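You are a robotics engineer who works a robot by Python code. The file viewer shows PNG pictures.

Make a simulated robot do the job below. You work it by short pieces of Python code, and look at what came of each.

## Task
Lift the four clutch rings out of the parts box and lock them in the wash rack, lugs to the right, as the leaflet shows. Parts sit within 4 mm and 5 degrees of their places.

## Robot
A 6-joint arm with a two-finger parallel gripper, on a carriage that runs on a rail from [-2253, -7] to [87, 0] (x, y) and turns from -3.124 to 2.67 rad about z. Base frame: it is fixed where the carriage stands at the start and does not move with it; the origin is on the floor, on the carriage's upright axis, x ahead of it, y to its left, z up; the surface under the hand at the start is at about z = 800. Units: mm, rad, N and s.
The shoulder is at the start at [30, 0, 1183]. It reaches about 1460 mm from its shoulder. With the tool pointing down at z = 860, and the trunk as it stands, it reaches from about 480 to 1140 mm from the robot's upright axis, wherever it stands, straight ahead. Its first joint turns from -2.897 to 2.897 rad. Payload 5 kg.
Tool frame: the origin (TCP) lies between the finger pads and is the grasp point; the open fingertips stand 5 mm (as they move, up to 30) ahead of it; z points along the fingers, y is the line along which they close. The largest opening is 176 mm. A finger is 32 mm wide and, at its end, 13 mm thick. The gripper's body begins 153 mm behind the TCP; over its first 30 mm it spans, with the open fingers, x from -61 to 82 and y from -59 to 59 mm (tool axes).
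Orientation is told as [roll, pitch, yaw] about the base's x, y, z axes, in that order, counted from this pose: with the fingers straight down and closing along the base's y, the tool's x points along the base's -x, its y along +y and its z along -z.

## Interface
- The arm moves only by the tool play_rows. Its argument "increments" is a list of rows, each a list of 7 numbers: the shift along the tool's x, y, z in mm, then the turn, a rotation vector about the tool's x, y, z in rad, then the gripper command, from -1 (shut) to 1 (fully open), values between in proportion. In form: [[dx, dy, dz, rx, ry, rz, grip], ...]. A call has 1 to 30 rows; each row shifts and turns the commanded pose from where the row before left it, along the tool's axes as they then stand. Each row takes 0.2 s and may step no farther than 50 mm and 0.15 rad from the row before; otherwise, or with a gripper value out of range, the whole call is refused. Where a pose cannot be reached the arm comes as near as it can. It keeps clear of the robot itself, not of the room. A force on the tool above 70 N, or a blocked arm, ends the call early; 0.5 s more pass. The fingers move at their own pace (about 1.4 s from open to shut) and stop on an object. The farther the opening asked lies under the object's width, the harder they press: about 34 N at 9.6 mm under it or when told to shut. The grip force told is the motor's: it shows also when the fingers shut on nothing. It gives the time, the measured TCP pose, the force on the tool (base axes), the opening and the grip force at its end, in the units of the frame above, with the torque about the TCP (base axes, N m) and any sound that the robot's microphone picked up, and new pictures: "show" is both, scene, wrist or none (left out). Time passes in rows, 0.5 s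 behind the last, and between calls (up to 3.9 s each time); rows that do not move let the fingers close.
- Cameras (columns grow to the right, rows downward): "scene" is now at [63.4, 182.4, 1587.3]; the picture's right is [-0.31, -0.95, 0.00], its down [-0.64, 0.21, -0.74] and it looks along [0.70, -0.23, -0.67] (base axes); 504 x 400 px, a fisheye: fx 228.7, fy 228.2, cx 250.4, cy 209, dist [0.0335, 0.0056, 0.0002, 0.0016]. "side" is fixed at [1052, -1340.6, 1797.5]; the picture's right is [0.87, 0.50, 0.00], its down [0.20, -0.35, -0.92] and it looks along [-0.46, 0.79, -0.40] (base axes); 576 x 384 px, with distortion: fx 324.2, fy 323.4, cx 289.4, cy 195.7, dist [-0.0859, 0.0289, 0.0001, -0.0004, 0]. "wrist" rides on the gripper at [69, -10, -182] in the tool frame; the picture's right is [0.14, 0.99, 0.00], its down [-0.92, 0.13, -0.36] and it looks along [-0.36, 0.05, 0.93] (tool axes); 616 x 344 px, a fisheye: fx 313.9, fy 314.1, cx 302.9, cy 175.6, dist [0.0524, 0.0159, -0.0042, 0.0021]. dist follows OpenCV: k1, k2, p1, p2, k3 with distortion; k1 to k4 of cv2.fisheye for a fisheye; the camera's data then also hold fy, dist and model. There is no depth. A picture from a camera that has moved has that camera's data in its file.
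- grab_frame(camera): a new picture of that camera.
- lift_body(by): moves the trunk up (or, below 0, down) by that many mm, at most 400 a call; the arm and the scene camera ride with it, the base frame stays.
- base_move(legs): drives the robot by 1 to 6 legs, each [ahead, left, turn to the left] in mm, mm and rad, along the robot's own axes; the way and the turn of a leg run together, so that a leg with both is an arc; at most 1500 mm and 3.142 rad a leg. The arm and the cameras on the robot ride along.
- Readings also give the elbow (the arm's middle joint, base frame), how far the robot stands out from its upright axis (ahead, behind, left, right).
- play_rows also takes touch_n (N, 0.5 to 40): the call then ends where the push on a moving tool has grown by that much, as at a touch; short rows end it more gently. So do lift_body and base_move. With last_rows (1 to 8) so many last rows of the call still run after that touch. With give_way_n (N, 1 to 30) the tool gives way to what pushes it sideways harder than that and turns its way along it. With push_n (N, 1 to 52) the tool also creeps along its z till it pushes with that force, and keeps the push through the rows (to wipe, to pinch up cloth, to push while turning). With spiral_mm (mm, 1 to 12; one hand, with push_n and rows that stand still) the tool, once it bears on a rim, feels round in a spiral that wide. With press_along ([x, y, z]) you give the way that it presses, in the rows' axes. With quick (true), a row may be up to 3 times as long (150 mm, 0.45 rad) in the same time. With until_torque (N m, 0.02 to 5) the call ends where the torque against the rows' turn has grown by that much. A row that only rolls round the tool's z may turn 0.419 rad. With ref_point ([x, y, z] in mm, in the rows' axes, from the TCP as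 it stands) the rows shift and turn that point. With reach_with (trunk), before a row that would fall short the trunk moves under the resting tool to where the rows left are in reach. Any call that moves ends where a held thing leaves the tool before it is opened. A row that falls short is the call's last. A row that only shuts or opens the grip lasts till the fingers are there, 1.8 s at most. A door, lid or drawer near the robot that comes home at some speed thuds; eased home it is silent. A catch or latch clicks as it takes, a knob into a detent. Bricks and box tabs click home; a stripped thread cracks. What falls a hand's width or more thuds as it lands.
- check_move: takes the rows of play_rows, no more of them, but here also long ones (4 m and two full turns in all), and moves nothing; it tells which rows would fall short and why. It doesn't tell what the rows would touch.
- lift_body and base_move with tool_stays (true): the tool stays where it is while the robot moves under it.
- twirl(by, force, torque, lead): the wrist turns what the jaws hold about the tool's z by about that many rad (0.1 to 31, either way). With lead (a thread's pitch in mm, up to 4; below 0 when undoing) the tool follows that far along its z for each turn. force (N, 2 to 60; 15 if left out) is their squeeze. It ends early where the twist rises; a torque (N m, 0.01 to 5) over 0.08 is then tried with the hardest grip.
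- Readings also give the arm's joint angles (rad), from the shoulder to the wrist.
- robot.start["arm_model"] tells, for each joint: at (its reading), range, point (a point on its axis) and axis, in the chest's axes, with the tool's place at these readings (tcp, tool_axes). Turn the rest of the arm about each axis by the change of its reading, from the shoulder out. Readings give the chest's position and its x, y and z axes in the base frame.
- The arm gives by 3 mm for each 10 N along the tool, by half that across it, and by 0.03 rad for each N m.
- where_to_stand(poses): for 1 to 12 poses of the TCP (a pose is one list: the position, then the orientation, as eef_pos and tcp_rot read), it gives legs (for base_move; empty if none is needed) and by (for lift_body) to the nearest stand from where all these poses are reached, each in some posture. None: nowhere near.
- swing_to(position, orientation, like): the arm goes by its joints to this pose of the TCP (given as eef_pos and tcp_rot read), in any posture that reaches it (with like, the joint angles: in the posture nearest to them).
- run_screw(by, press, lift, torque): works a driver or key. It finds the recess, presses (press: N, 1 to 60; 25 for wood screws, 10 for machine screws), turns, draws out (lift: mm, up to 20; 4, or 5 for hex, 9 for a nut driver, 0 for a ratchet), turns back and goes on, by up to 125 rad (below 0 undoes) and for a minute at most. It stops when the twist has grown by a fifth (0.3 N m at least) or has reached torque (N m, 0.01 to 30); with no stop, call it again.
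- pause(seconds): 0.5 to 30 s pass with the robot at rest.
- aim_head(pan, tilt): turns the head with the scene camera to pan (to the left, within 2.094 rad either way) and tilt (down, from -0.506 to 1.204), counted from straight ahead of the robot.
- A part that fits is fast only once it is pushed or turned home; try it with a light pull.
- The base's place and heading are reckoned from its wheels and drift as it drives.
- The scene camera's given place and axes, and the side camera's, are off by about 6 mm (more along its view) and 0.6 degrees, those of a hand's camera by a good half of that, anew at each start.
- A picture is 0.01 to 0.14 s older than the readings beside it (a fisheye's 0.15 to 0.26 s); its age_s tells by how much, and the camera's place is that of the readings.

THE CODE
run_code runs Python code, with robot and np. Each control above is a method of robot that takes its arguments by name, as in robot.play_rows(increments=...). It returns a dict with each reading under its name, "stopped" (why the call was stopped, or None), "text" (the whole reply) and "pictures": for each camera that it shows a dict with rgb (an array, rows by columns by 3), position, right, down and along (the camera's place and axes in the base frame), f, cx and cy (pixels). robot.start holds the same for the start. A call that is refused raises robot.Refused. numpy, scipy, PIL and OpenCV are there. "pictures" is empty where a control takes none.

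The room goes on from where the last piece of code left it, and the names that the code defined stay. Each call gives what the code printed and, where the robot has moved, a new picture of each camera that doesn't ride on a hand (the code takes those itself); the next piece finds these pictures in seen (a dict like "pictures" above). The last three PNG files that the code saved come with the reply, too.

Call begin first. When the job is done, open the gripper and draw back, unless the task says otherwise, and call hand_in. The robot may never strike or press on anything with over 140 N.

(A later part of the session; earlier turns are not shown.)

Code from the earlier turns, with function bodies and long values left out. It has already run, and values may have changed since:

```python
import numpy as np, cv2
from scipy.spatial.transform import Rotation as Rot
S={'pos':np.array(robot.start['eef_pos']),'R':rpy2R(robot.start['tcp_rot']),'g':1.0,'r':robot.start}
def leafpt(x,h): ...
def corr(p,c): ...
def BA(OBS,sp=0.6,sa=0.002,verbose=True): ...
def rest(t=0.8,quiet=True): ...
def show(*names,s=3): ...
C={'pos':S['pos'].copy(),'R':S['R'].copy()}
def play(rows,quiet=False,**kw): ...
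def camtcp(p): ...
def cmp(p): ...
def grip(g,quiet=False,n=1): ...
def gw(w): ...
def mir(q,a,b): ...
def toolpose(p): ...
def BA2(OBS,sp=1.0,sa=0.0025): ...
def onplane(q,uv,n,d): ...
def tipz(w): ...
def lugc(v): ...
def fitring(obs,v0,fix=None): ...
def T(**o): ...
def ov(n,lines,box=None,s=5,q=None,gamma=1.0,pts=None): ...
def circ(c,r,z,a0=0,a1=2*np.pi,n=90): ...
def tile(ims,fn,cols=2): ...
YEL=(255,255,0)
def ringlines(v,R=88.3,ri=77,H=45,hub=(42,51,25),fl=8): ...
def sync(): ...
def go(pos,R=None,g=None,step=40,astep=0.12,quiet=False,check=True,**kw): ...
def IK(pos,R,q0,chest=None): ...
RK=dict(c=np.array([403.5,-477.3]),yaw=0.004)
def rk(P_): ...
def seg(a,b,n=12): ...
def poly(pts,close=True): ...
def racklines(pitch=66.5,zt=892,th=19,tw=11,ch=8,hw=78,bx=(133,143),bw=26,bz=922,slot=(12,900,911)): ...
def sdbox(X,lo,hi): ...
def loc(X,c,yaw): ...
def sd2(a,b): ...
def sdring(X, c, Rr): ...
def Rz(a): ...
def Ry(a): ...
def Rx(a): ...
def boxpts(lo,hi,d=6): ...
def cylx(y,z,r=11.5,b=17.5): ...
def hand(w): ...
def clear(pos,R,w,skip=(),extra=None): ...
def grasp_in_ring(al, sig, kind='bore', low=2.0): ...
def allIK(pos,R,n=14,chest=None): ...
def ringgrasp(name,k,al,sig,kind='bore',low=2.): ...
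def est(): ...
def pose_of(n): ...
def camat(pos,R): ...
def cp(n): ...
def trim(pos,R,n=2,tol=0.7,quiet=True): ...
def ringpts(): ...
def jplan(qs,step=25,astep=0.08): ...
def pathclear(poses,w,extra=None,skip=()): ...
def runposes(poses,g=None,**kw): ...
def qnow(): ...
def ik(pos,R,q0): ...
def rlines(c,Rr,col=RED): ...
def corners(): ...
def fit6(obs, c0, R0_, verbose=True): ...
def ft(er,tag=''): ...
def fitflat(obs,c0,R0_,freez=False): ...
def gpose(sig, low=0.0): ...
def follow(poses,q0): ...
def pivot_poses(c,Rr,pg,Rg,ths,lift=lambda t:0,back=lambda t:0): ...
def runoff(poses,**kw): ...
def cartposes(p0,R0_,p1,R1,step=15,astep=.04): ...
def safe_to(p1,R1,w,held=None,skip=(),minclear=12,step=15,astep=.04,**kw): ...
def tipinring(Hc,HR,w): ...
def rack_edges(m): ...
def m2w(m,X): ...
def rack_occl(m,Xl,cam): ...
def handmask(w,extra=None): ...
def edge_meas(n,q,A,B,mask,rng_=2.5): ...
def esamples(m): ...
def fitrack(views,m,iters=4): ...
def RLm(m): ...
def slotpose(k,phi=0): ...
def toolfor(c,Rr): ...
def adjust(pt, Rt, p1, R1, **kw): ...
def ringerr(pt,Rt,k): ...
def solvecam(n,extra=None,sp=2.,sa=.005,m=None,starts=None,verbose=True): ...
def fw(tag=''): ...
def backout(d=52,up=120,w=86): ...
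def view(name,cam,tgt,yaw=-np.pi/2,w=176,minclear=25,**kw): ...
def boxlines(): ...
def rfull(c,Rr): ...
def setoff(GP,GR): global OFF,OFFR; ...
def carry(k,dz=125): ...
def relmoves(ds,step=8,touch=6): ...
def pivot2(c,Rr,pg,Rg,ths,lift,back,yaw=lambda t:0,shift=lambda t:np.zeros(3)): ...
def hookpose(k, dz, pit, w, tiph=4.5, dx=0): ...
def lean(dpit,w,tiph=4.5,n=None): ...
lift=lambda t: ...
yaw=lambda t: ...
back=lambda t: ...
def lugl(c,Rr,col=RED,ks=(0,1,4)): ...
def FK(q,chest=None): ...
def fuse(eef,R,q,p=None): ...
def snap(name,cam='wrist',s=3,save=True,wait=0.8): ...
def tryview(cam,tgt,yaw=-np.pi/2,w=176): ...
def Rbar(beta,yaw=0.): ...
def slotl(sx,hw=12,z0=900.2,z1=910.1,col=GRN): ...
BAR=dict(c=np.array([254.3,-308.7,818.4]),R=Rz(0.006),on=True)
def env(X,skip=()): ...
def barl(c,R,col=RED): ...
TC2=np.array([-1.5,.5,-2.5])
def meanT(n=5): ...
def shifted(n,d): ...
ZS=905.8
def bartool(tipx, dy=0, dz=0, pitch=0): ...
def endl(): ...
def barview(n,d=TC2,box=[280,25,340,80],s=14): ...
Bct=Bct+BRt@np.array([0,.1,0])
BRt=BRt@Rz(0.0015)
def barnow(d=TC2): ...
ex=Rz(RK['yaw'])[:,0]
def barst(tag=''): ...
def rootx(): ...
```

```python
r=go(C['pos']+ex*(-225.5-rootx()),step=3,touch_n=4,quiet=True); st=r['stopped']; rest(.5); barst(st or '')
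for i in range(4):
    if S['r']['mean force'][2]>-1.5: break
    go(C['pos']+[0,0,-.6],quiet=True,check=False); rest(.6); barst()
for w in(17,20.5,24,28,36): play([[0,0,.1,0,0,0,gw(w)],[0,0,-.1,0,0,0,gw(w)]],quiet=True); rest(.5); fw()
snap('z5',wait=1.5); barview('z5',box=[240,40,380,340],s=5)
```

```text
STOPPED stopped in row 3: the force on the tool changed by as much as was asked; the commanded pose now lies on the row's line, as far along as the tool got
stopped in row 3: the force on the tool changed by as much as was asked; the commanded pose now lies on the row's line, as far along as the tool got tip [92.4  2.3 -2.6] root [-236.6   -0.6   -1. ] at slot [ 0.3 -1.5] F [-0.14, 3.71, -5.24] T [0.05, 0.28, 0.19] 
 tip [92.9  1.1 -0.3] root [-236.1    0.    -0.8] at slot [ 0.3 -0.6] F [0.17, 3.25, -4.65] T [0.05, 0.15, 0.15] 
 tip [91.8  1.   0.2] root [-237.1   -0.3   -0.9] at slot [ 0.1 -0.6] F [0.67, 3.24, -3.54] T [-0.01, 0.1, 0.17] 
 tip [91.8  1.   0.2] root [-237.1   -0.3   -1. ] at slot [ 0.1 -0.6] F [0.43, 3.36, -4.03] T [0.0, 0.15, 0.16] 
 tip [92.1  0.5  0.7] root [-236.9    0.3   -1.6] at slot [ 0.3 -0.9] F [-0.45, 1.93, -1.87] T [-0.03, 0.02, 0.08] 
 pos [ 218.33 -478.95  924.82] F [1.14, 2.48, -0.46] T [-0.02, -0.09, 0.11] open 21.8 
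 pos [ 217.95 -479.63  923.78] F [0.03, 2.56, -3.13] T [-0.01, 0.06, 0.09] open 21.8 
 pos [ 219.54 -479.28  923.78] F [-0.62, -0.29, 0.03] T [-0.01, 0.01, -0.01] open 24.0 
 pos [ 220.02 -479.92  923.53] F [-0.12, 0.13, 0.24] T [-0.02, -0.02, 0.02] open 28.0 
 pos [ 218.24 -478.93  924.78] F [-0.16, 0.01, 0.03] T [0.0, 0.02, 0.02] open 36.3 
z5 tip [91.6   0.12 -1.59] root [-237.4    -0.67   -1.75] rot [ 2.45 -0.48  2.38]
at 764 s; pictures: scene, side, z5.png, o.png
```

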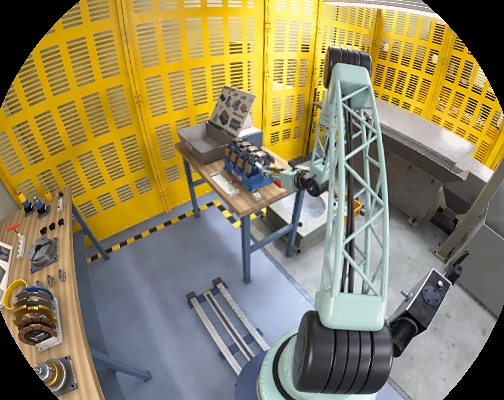

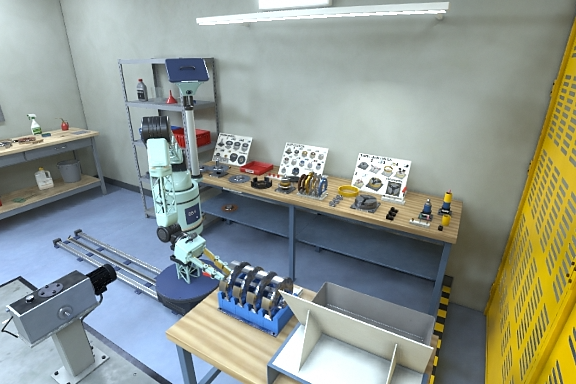

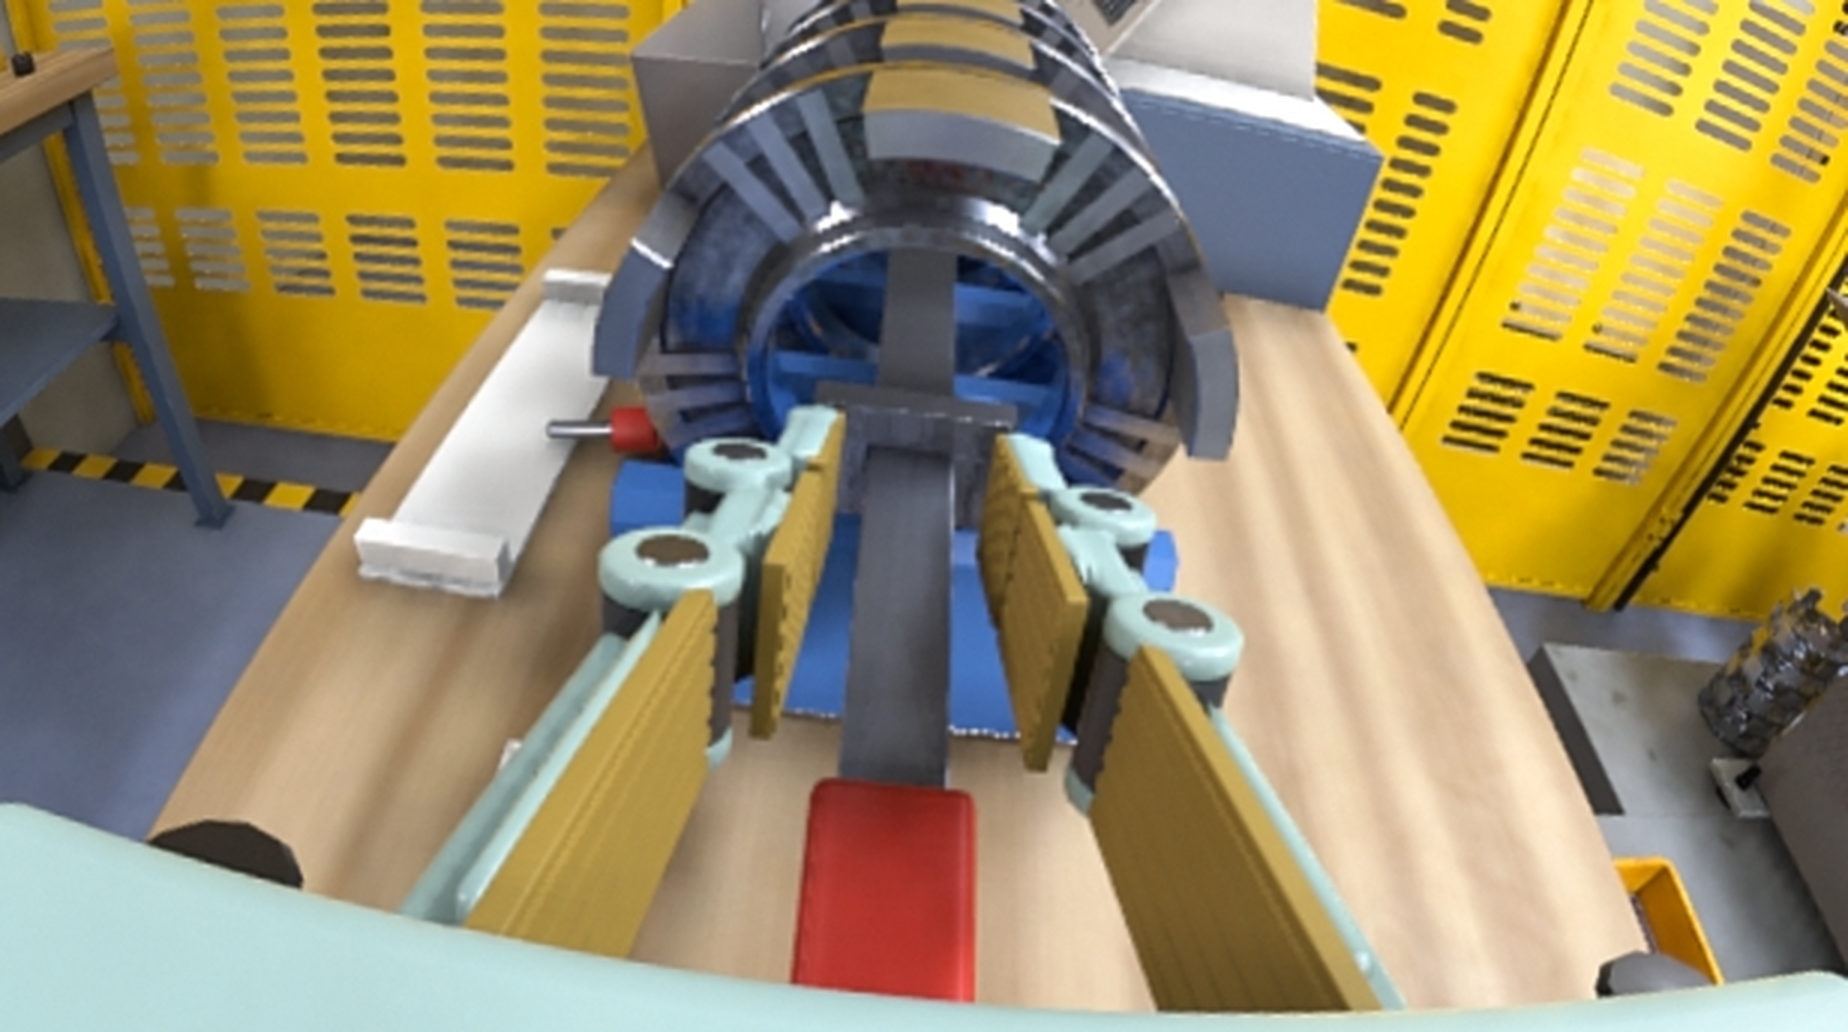

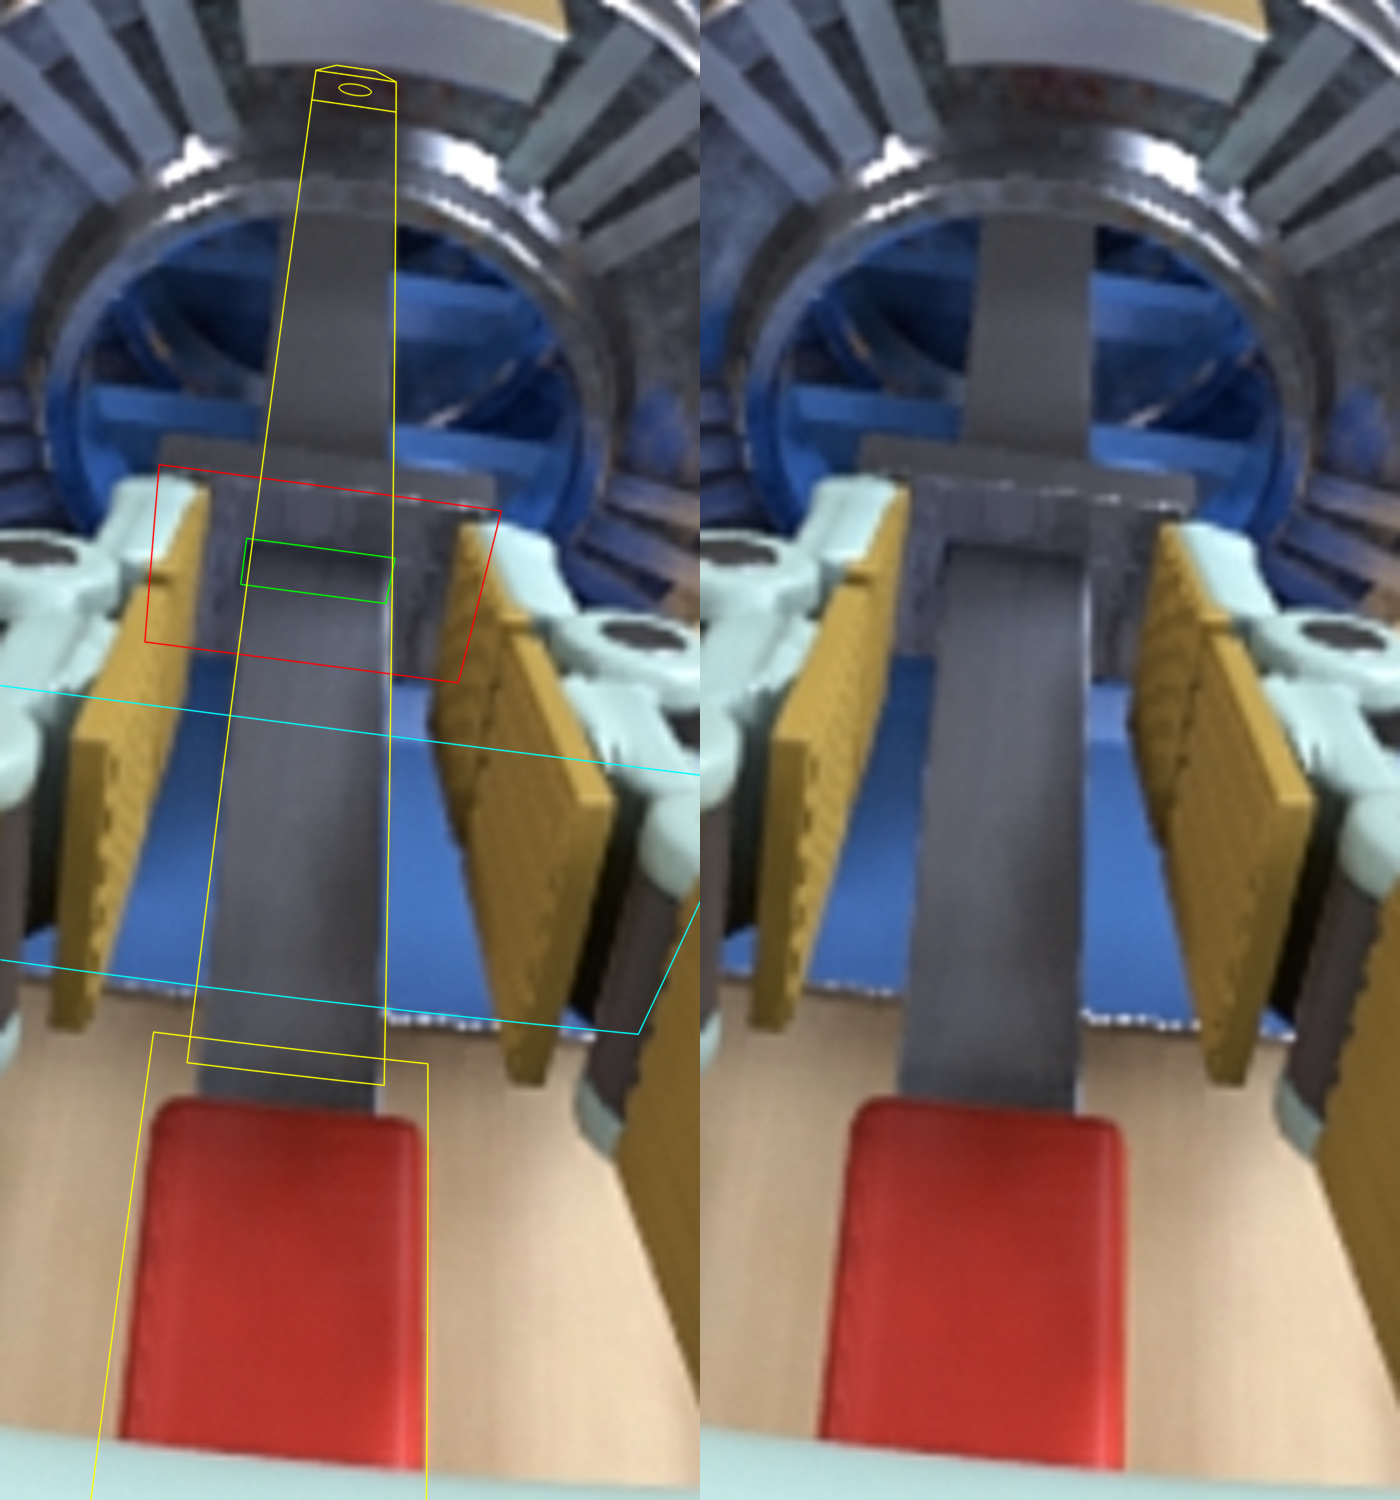

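```python
S['g']=gw(52); play([[0,0,.1,0,0,0,gw(52)],[0,0,-.1,0,0,0,gw(52)]],quiet=True)
relmoves([np.array([-8,0,12.]),np.array([-30,0,25.])],step=6,touch=5)
def barpose(rx,pit,yaw,dy=0,dz=0):   # root at local x=rx, pivot in right slot
    R=Rz(RK['yaw']+yaw)@Ry(-pit); pv=rk([-137.7,dy,ZS+dz])[0]; return pv-R@np.array([-137.7-rx,0,0]),R
BAR['c'],BAR['R']=barpose(-237,.1,.01); BAR['on']=True
safe_to(np.array([105,-478.5,935.]),Rbar(82,.004),52,step=12,astep=.03); snap('z6',wait=1.0,save=False)
safe_to(np.array([60,-478.5,895.]),Rbar(91,.004),52,step=12,astep=.03,minclear=8); snap('z7',wait=1.0)
tile([ov(n,endl()+barl(BAR['c'],BAR['R'],YEL),box=b,s=6,q=shifted(n,TC2)) for n,b in(('z6',[250,50,370,250]),('z7',[250,30,370,200]))],'o.png')
```

```text
pos [ 211.3  -480.3   934.39] F [0.7, 0.5, 1.1] T [0.04, 0.02, -0.01] open 51.7 
 pos [ 187.79 -479.07  947.82] F [-0.2, -0.1, -0.8] T [0.0, 0.01, 0.0] open 51.7 
 path n 11 min clear ((15.6, 'f:bar'), 7) tcp lo [ 105.   -479.04  935.  ] hi [ 183.18 -478.5   947.11]
t 769.9 pos [104.4, -478.8, 935.0] rot [0.019, 1.43, -3.123] F [0.5, -0.5, -0.3] T [0.01, -0.01, 0.02] open 51.7 gf 0.0 stop None
    {'joint angles': [0.958, 1.073, 0.0, 2.18, 2.192, 1.496, -0.094], "joints allow a turn about the tool's z of": [2.967, -2.793]}
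 path n 9 min clear ((8.3, 'f:bar'), 3) tcp lo [  60.  -478.5  895. ] hi [ 102.6  -478.41  932.99]
t 773.1 pos [58.7, -478.9, 894.4] rot [-3.035, 1.552, 0.106] F [-0.1, -1.3, -1.0] T [-0.04, -0.07, 0.01] open 51.7 gf 0.0 stop None
    {'joint angles': [1.031, 1.236, 0.0, 2.154, 2.094, 1.716, -0.211], "joints allow a turn about the tool's z of": [3.142, -2.793]}
at 774 s; pictures: scene, side, z7.png, o.png
```

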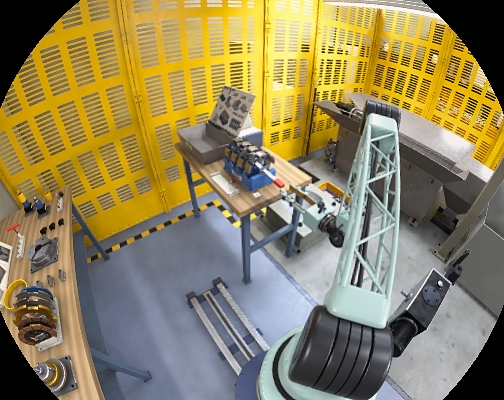

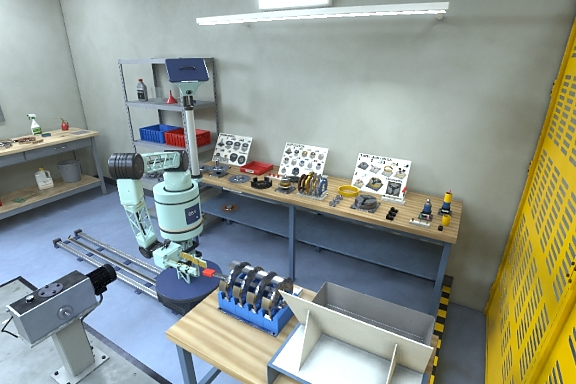

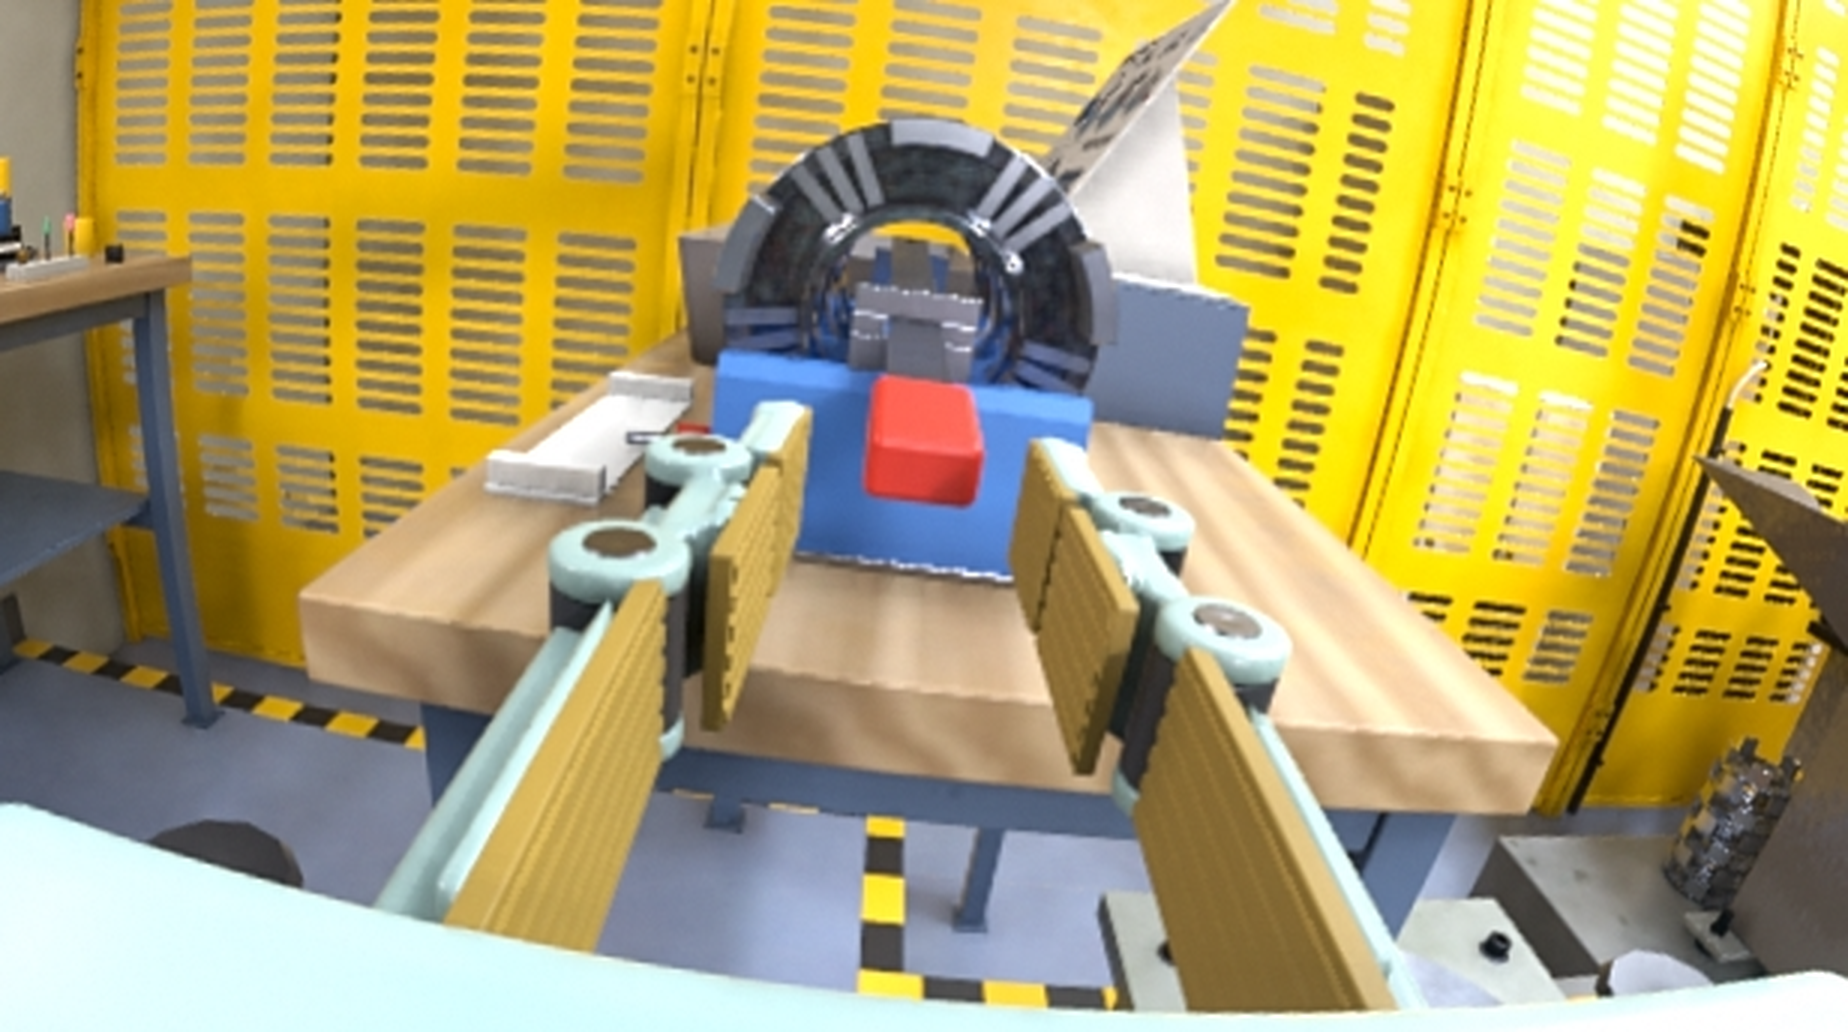

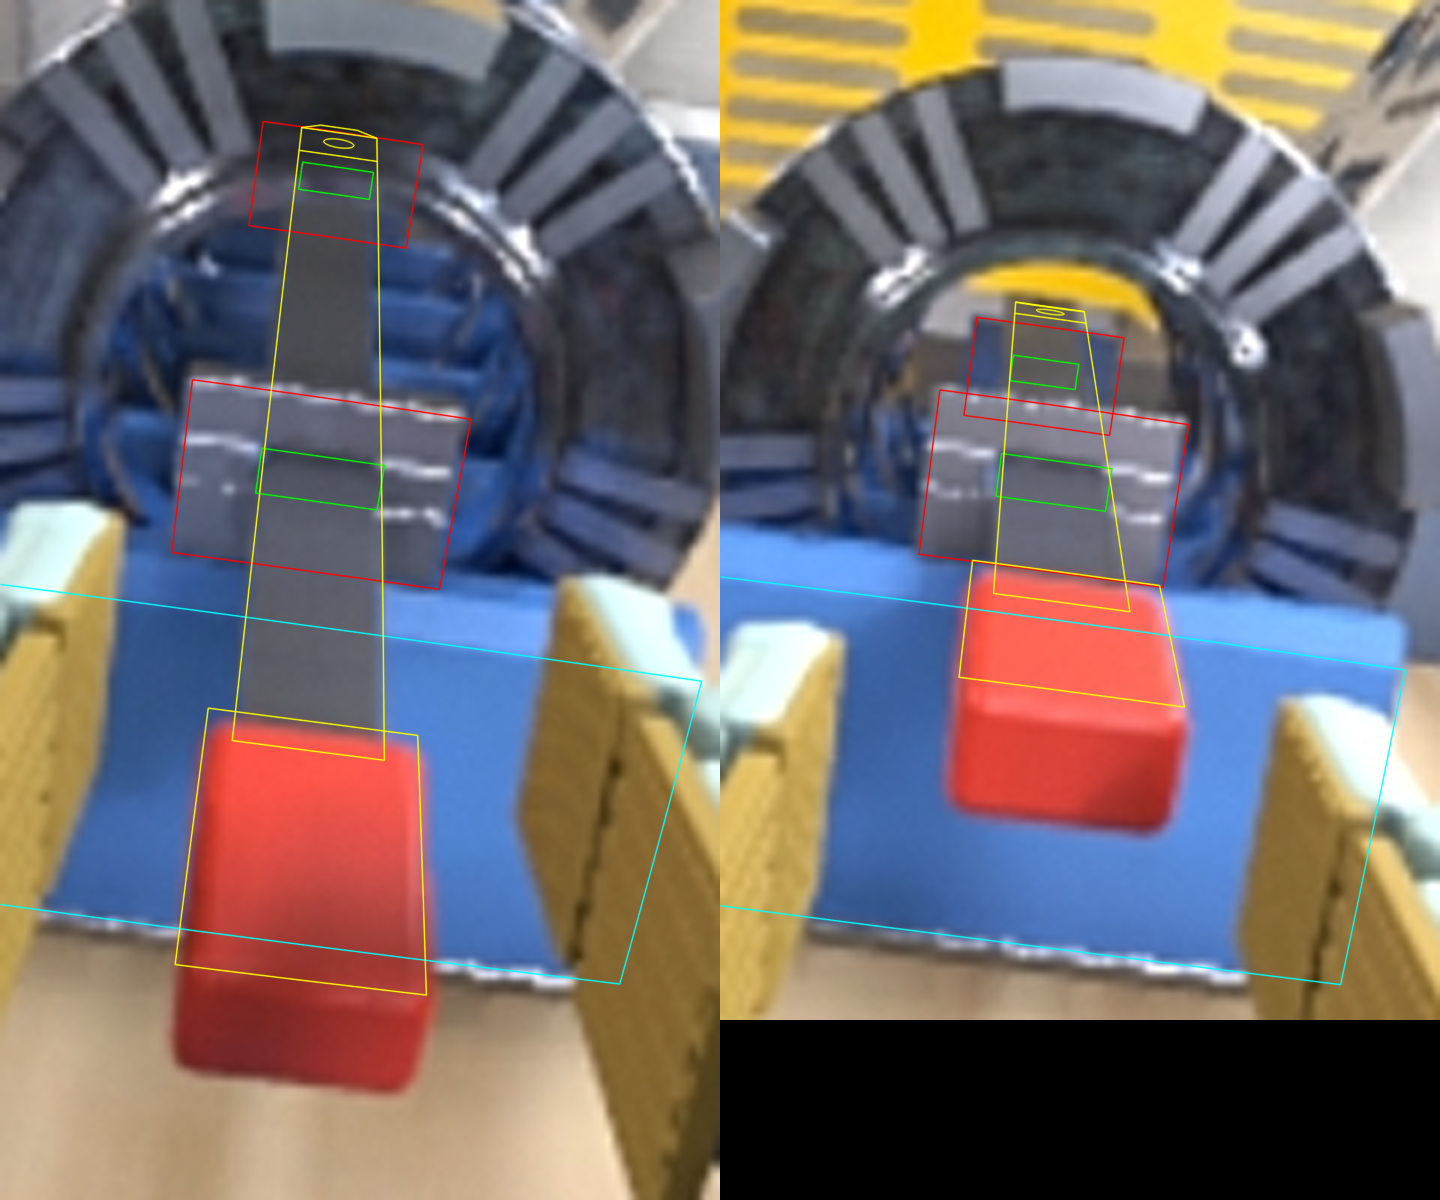

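```python
BAR['c'],BAR['R']=barpose(-237.5,.118,.015)
Rrel=Rbar(86); prel=np.array([-4.5,0,0.5])-Rrel[:,2]*tipz(32)
def handtool(c,R): return c+R@prel,R@Rrel
pt_,Rt_=handtool(BAR['c'],BAR['R']); print(pt_,clear(pt_,Rt_,52))
safe_to(pt_-TC2-BAR['R'][:,0]*62,Rt_,52,step=8,astep=.03,minclear=7); trim(pt_-TC2-BAR['R'][:,0]*62,Rt_,n=1)
relmoves([BAR['R'][:,0]*30,BAR['R'][:,0]*62],step=5,touch=5)
snap('z8',wait=1.0,save=False); print(est()[0]+TC2-pt_)
tile([ov(n,endl()+barl(BAR['c'],BAR['R'],YEL),box=b,s=7,q=shifted(n,TC2)) for n,b in(('z7',[250,30,370,200]),('z8',[250,50,370,230]))],'o.png')
```

```text
[ 132.98 -480.48  892.59] [(10.0, 'f:bar'), (69.6, 'f:holder'), (78.7, 'f:table'), (96.6, 'f:rack')]
 path n 5 min clear ((13.0, 'f:bar'), 4) tcp lo [  61.75 -482.13  887.79] hi [  72.92 -478.35  893.7 ]
t 775.6 pos [71.0, -484.3, 886.7] rot [-3.068, 1.522, 0.096] F [-0.5, -0.4, -0.4] T [0.0, -0.04, -0.02] open 51.7 gf 0.1 stop None
    {'joint angles': [1.023, 1.258, 0.0, 2.101, 2.077, 1.726, -0.187], "joints allow a turn about the tool's z of": [3.142, -2.793]}
  trim err [ 0.48 -0.44  0.19] [-4.45  3.81 -2.67]
 pos [ 103.67 -481.34  890.19] F [0.1, -0.5, -0.6] T [0.0, -0.03, 0.06] open 51.7 
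 pos [ 135.93 -479.79  893.96] F [-1.0, 0.2, 0.3] T [0.01, -0.03, 0.02] open 51.7 
[ 2.31  1.43 -0.32]
at 782 s; pictures: scene, side, o.png
```

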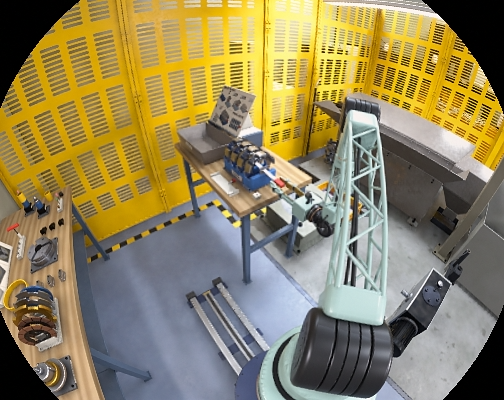

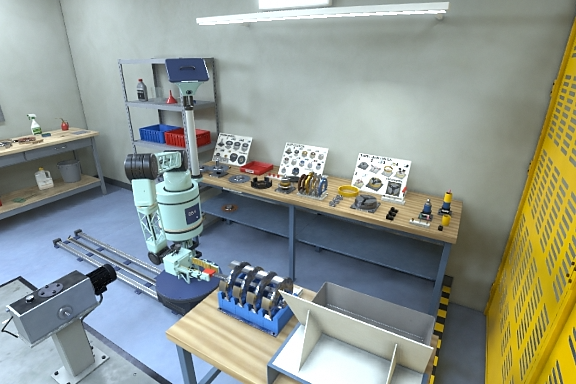

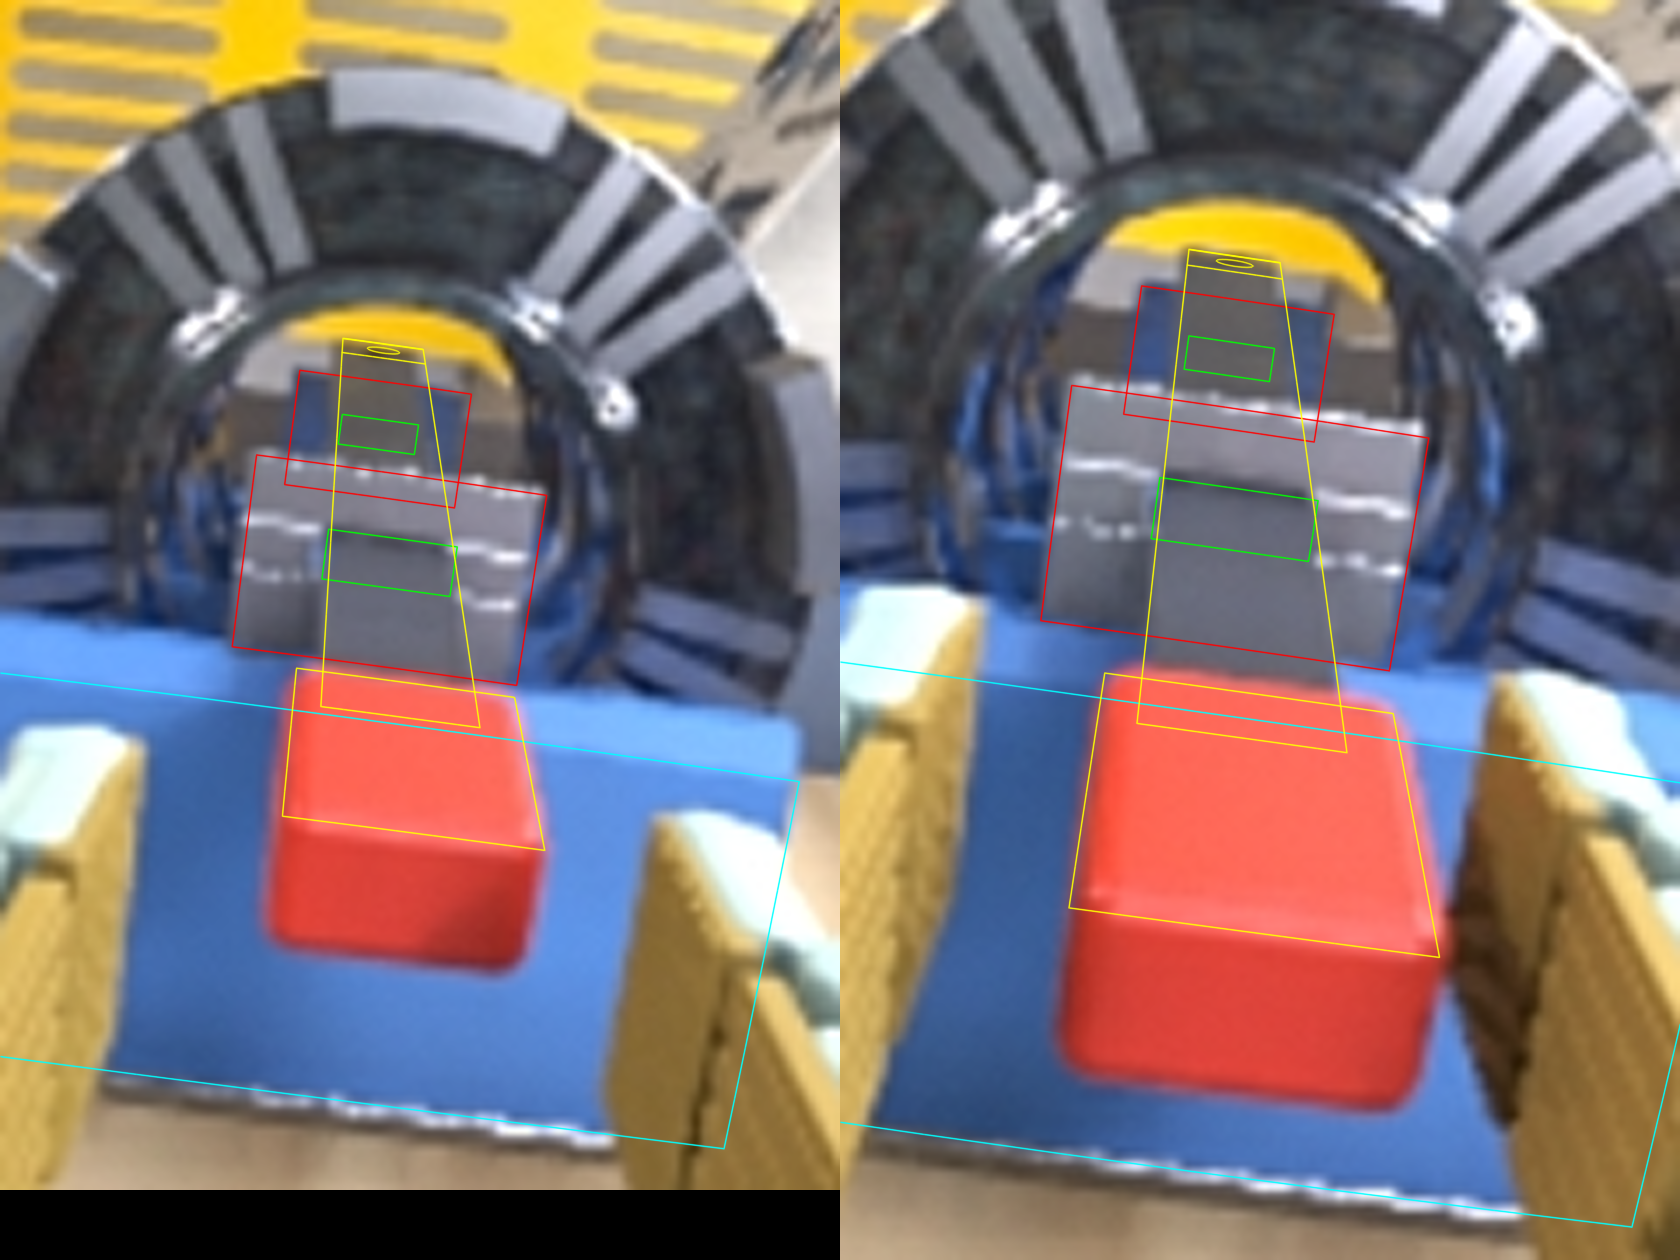

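```python
go(C['pos']+[-2.5,-1.2,.5],quiet=True,check=False)
for w in(44,38,34,31,27): play([[0,0,.1,0,0,0,gw(w)],[0,0,-.1,0,0,0,gw(w)]],quiet=True)
rest(.5); fw(); grip(-1); rest(.8); fw(); pG,RG=est()
BRt=RG.T@BAR['R']; Bct=RG.T@(BAR['c']-(pG+TC2)); BAR['on']=False
pv=rk([-137.7,0,ZS])[0]-TC2; dR=Rot.from_matrix(Rz(RK['yaw'])@BAR['R'].T).as_rotvec(); p0,R0_=C['pos'].copy(),C['R'].copy()
for seg_ in((1,2,3,4),(5,6,7,8),(9,10,11,12)):
    poses=[]
    for t in seg_:
        Q=Rot.from_rotvec(dR*t/12).as_matrix(); poses.append((pv+Q@(p0-pv),Q@R0_,None))
    runposes(poses); rest(.5); barst()
snap('z9',wait=.6,save=False)
def barview(n,d=TC2,box=[280,25,340,80],s=14):
    q=shifted(n,d); p_,R_=pose_of(n); p_=p_+d; c=p_+R_@Bct; R=R_@BRt
    tip=c+R@np.array([329,0,0]); loc_=loc(np.array([tip,c]),RK['c'],RK['yaw']); print(n,'tip',loc_[0]-[0,0,ZS],'root',loc_[1]-[0,0,ZS],'rot',Rot.from_matrix(Rz(-RK['yaw'])@R).as_rotvec()*1e3)
    tile([ov(n,endl()+barl(c,R,YEL),box=box,s=s,q=q),ov(n,[],box=box,s=s,gamma=.8)],'o.png')
barview('z9',box=[275,60,345,165],s=12)
```

```text
pos [ 133.9  -482.99  894.42] F [2.21, -0.72, 1.88] T [0.02, -0.05, -0.12] open 32.2 
t 787.6 pos [133.2, -483.9, 894.4] rot [3.071, 1.524, -0.06] F [1.6, -0.6, 0.7] T [0.0, 0.03, -0.06] open 32.2 gf 33.1 stop None
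    {'mean force': [2.36, -1.22, 1.47], 'joint angles': [0.93, 1.241, 0.0, 2.049, 2.19, 1.705, -0.124], "joints allow a turn about the tool's z of": [3.142, -2.793]}
 pos [ 134.24 -481.56  895.04] F [2.29, -0.96, 1.05] T [0.03, 0.01, -0.07] open 32.2 
t 789.6 pos [131.5, -482.2, 899.4] rot [1.642, 1.566, -1.493] F [-0.3, 1.0, -2.3] T [0.0, 0.32, 0.02] open 32.2 gf 33.0 stop None
    {'joint angles': [0.932, 1.21, 0.0, 2.075, 2.196, 1.655, -0.12], "joints allow a turn about the tool's z of": [2.967, -2.793]}
 tip [89.4  4.  15.6] root [-238.7   -1.1   -8.5] at slot [ 0.4 -1.1] F [-0.1, 0.14, -3.15] T [0.05, 0.31, 0.01] 
t 791.1 pos [131.3, -481.5, 904.4] rot [0.074, 1.526, -3.061] F [-0.4, 0.6, -1.7] T [0.0, 0.4, -0.04] open 32.2 gf 32.4 stop None
    {'joint angles': [0.932, 1.176, 0.0, 2.093, 2.203, 1.604, -0.106], "joints allow a turn about the tool's z of": [2.967, -2.793]}
 tip [90.   4.3  7.2] root [-238.7   -0.7   -4.3] at slot [ 0.9 -0.8] F [-0.76, -0.1, -2.11] T [0.01, 0.25, 0.0] 
t 792.8 pos [131.5, -480.7, 907.7] rot [0.044, 1.5, -3.097] F [1.4, 0.3, -2.9] T [0.02, 0.13, -0.13] open 32.2 gf 32.8 stop None
    {'joint angles': [0.927, 1.155, 0.0, 2.11, 2.218, 1.576, -0.103], "joints allow a turn about the tool's z of": [2.967, -2.793]}
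 tip [90.3  2.7 -1.8] root [-238.7   -0.    -1.7] at slot [ 0.8 -1.7] F [1.02, -0.41, -1.34] T [0.05, 0.13, -0.04] 
z9 tip [90.05  2.04 -2.07] root [-238.94   -0.4    -1.88] rot [0.79 0.58 7.44]
at 794 s; pictures: scene, side, o.png
```

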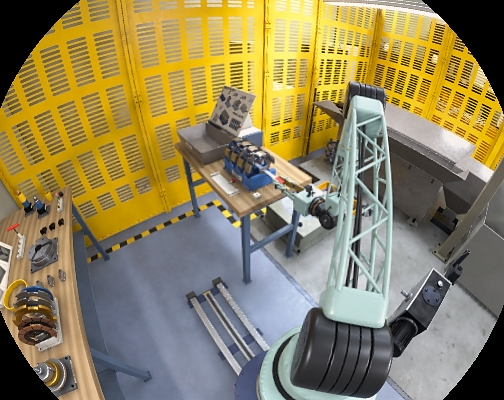

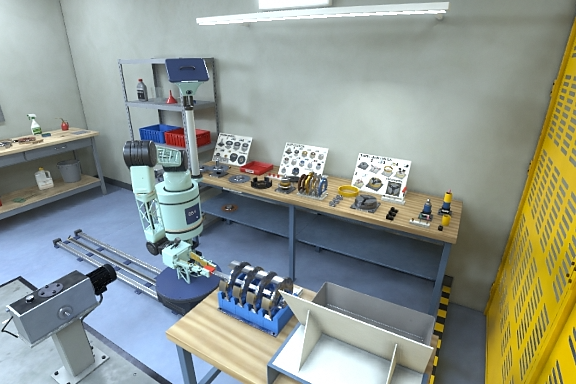

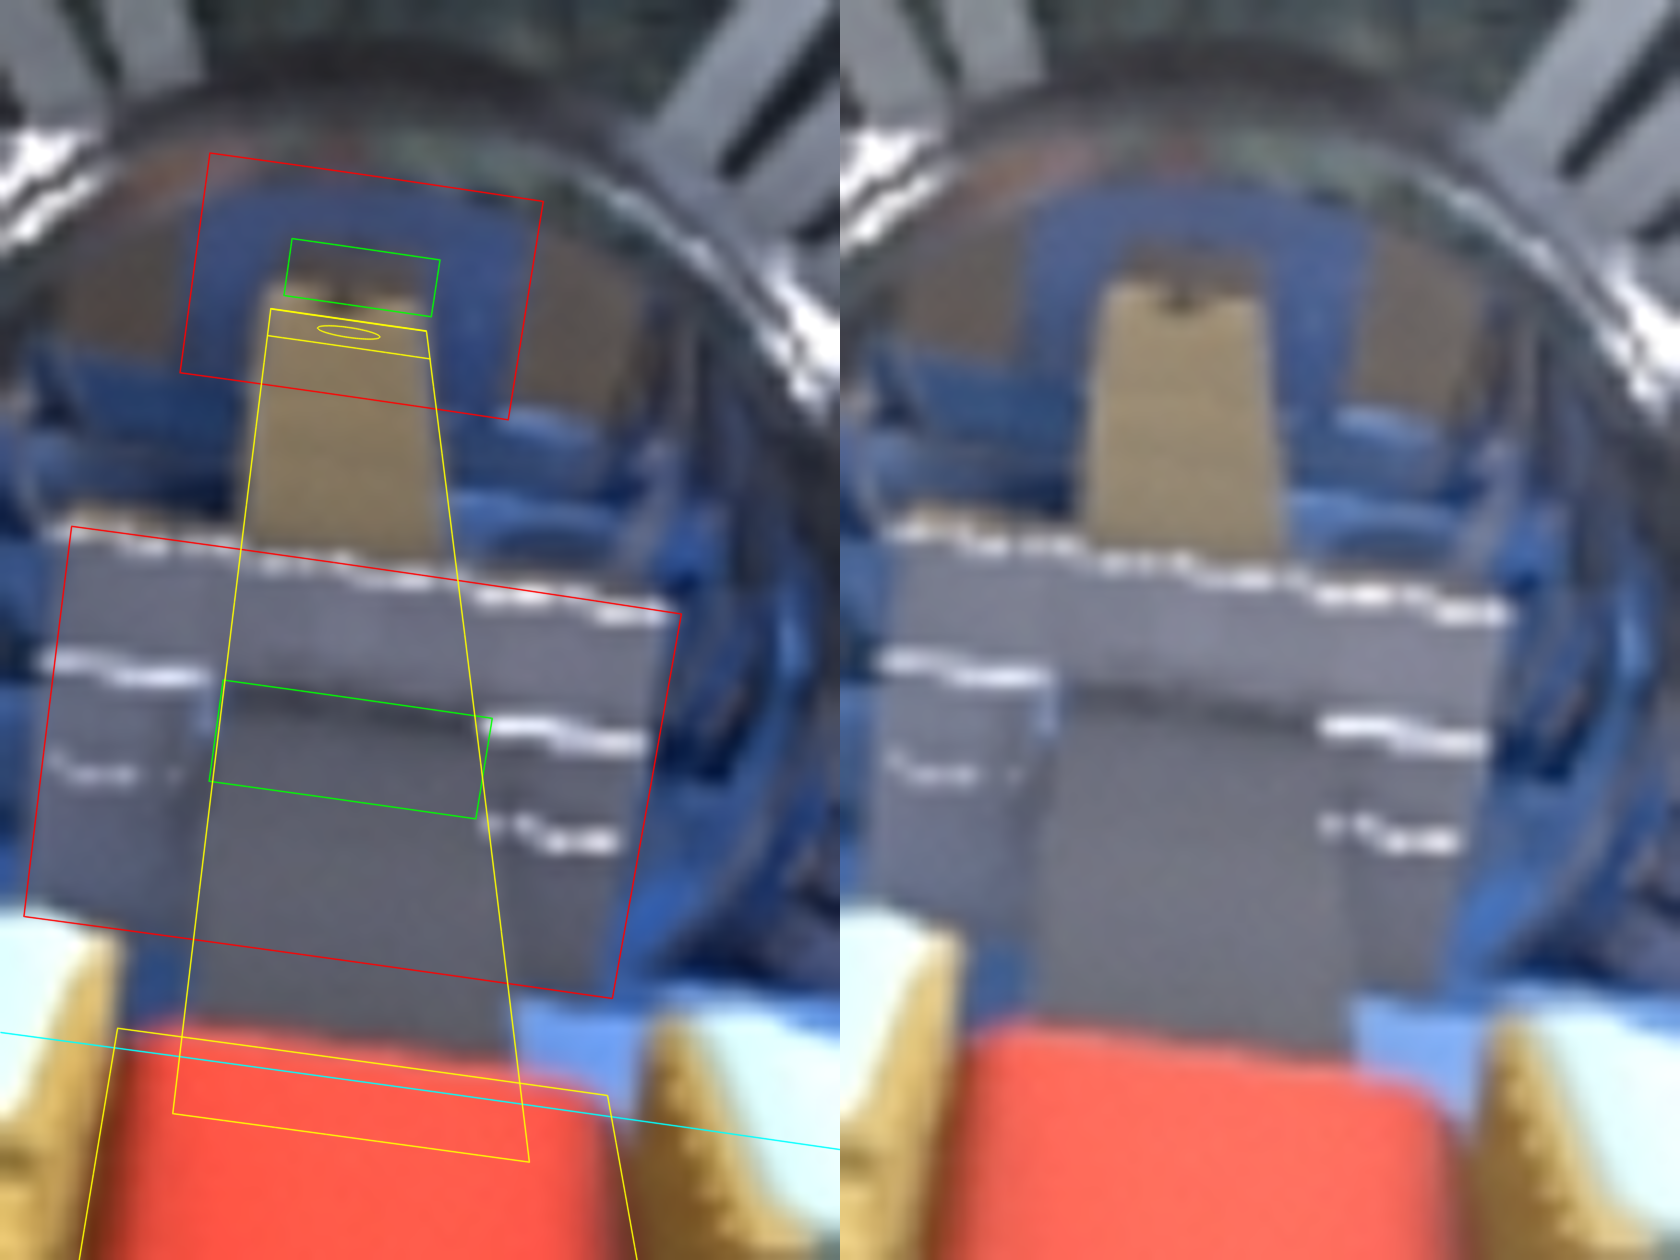

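```python
Bct=Bct+BRt@np.array([0,0,.7]); BRt=BRt@Ry(-3.3/329)
for d,dz in((12,.5),(12,0),(11,0)):
    r=go(C['pos']+ex*d+[0,0,dz],step=4,touch_n=8,quiet=True); st=r['stopped']; rest(.5); barst(st or '')
    if st: break
snap('z10',wait=.6,save=False); barview('z10',box=[275,60,345,165],s=12)
```

```text
tip [102.3   1.7   3.7] root [-226.6   -0.7   -0.2] at slot [-0.   0.9] F [0.17, -0.26, -0.43] T [-0.01, 0.02, -0.01] 
 tip [114.6   3.8   4.3] root [-214.4    0.6    0.9] at slot [1.3 1.7] F [-0.12, -0.06, -0.67] T [0.04, 0.1, -0.02] 
 tip [125.5   4.6   3.7] root [-203.5   -0.4    0.5] at slot [0.6 1.1] F [-1.27, 1.95, -0.68] T [0.07, 0.14, 0.14] 
z10 tip [125.35   4.46   3.96] root [-203.6    -0.36    0.67] rot [ 1.67 -9.97 14.65]
at 799 s; pictures: scene, side, o.png
```

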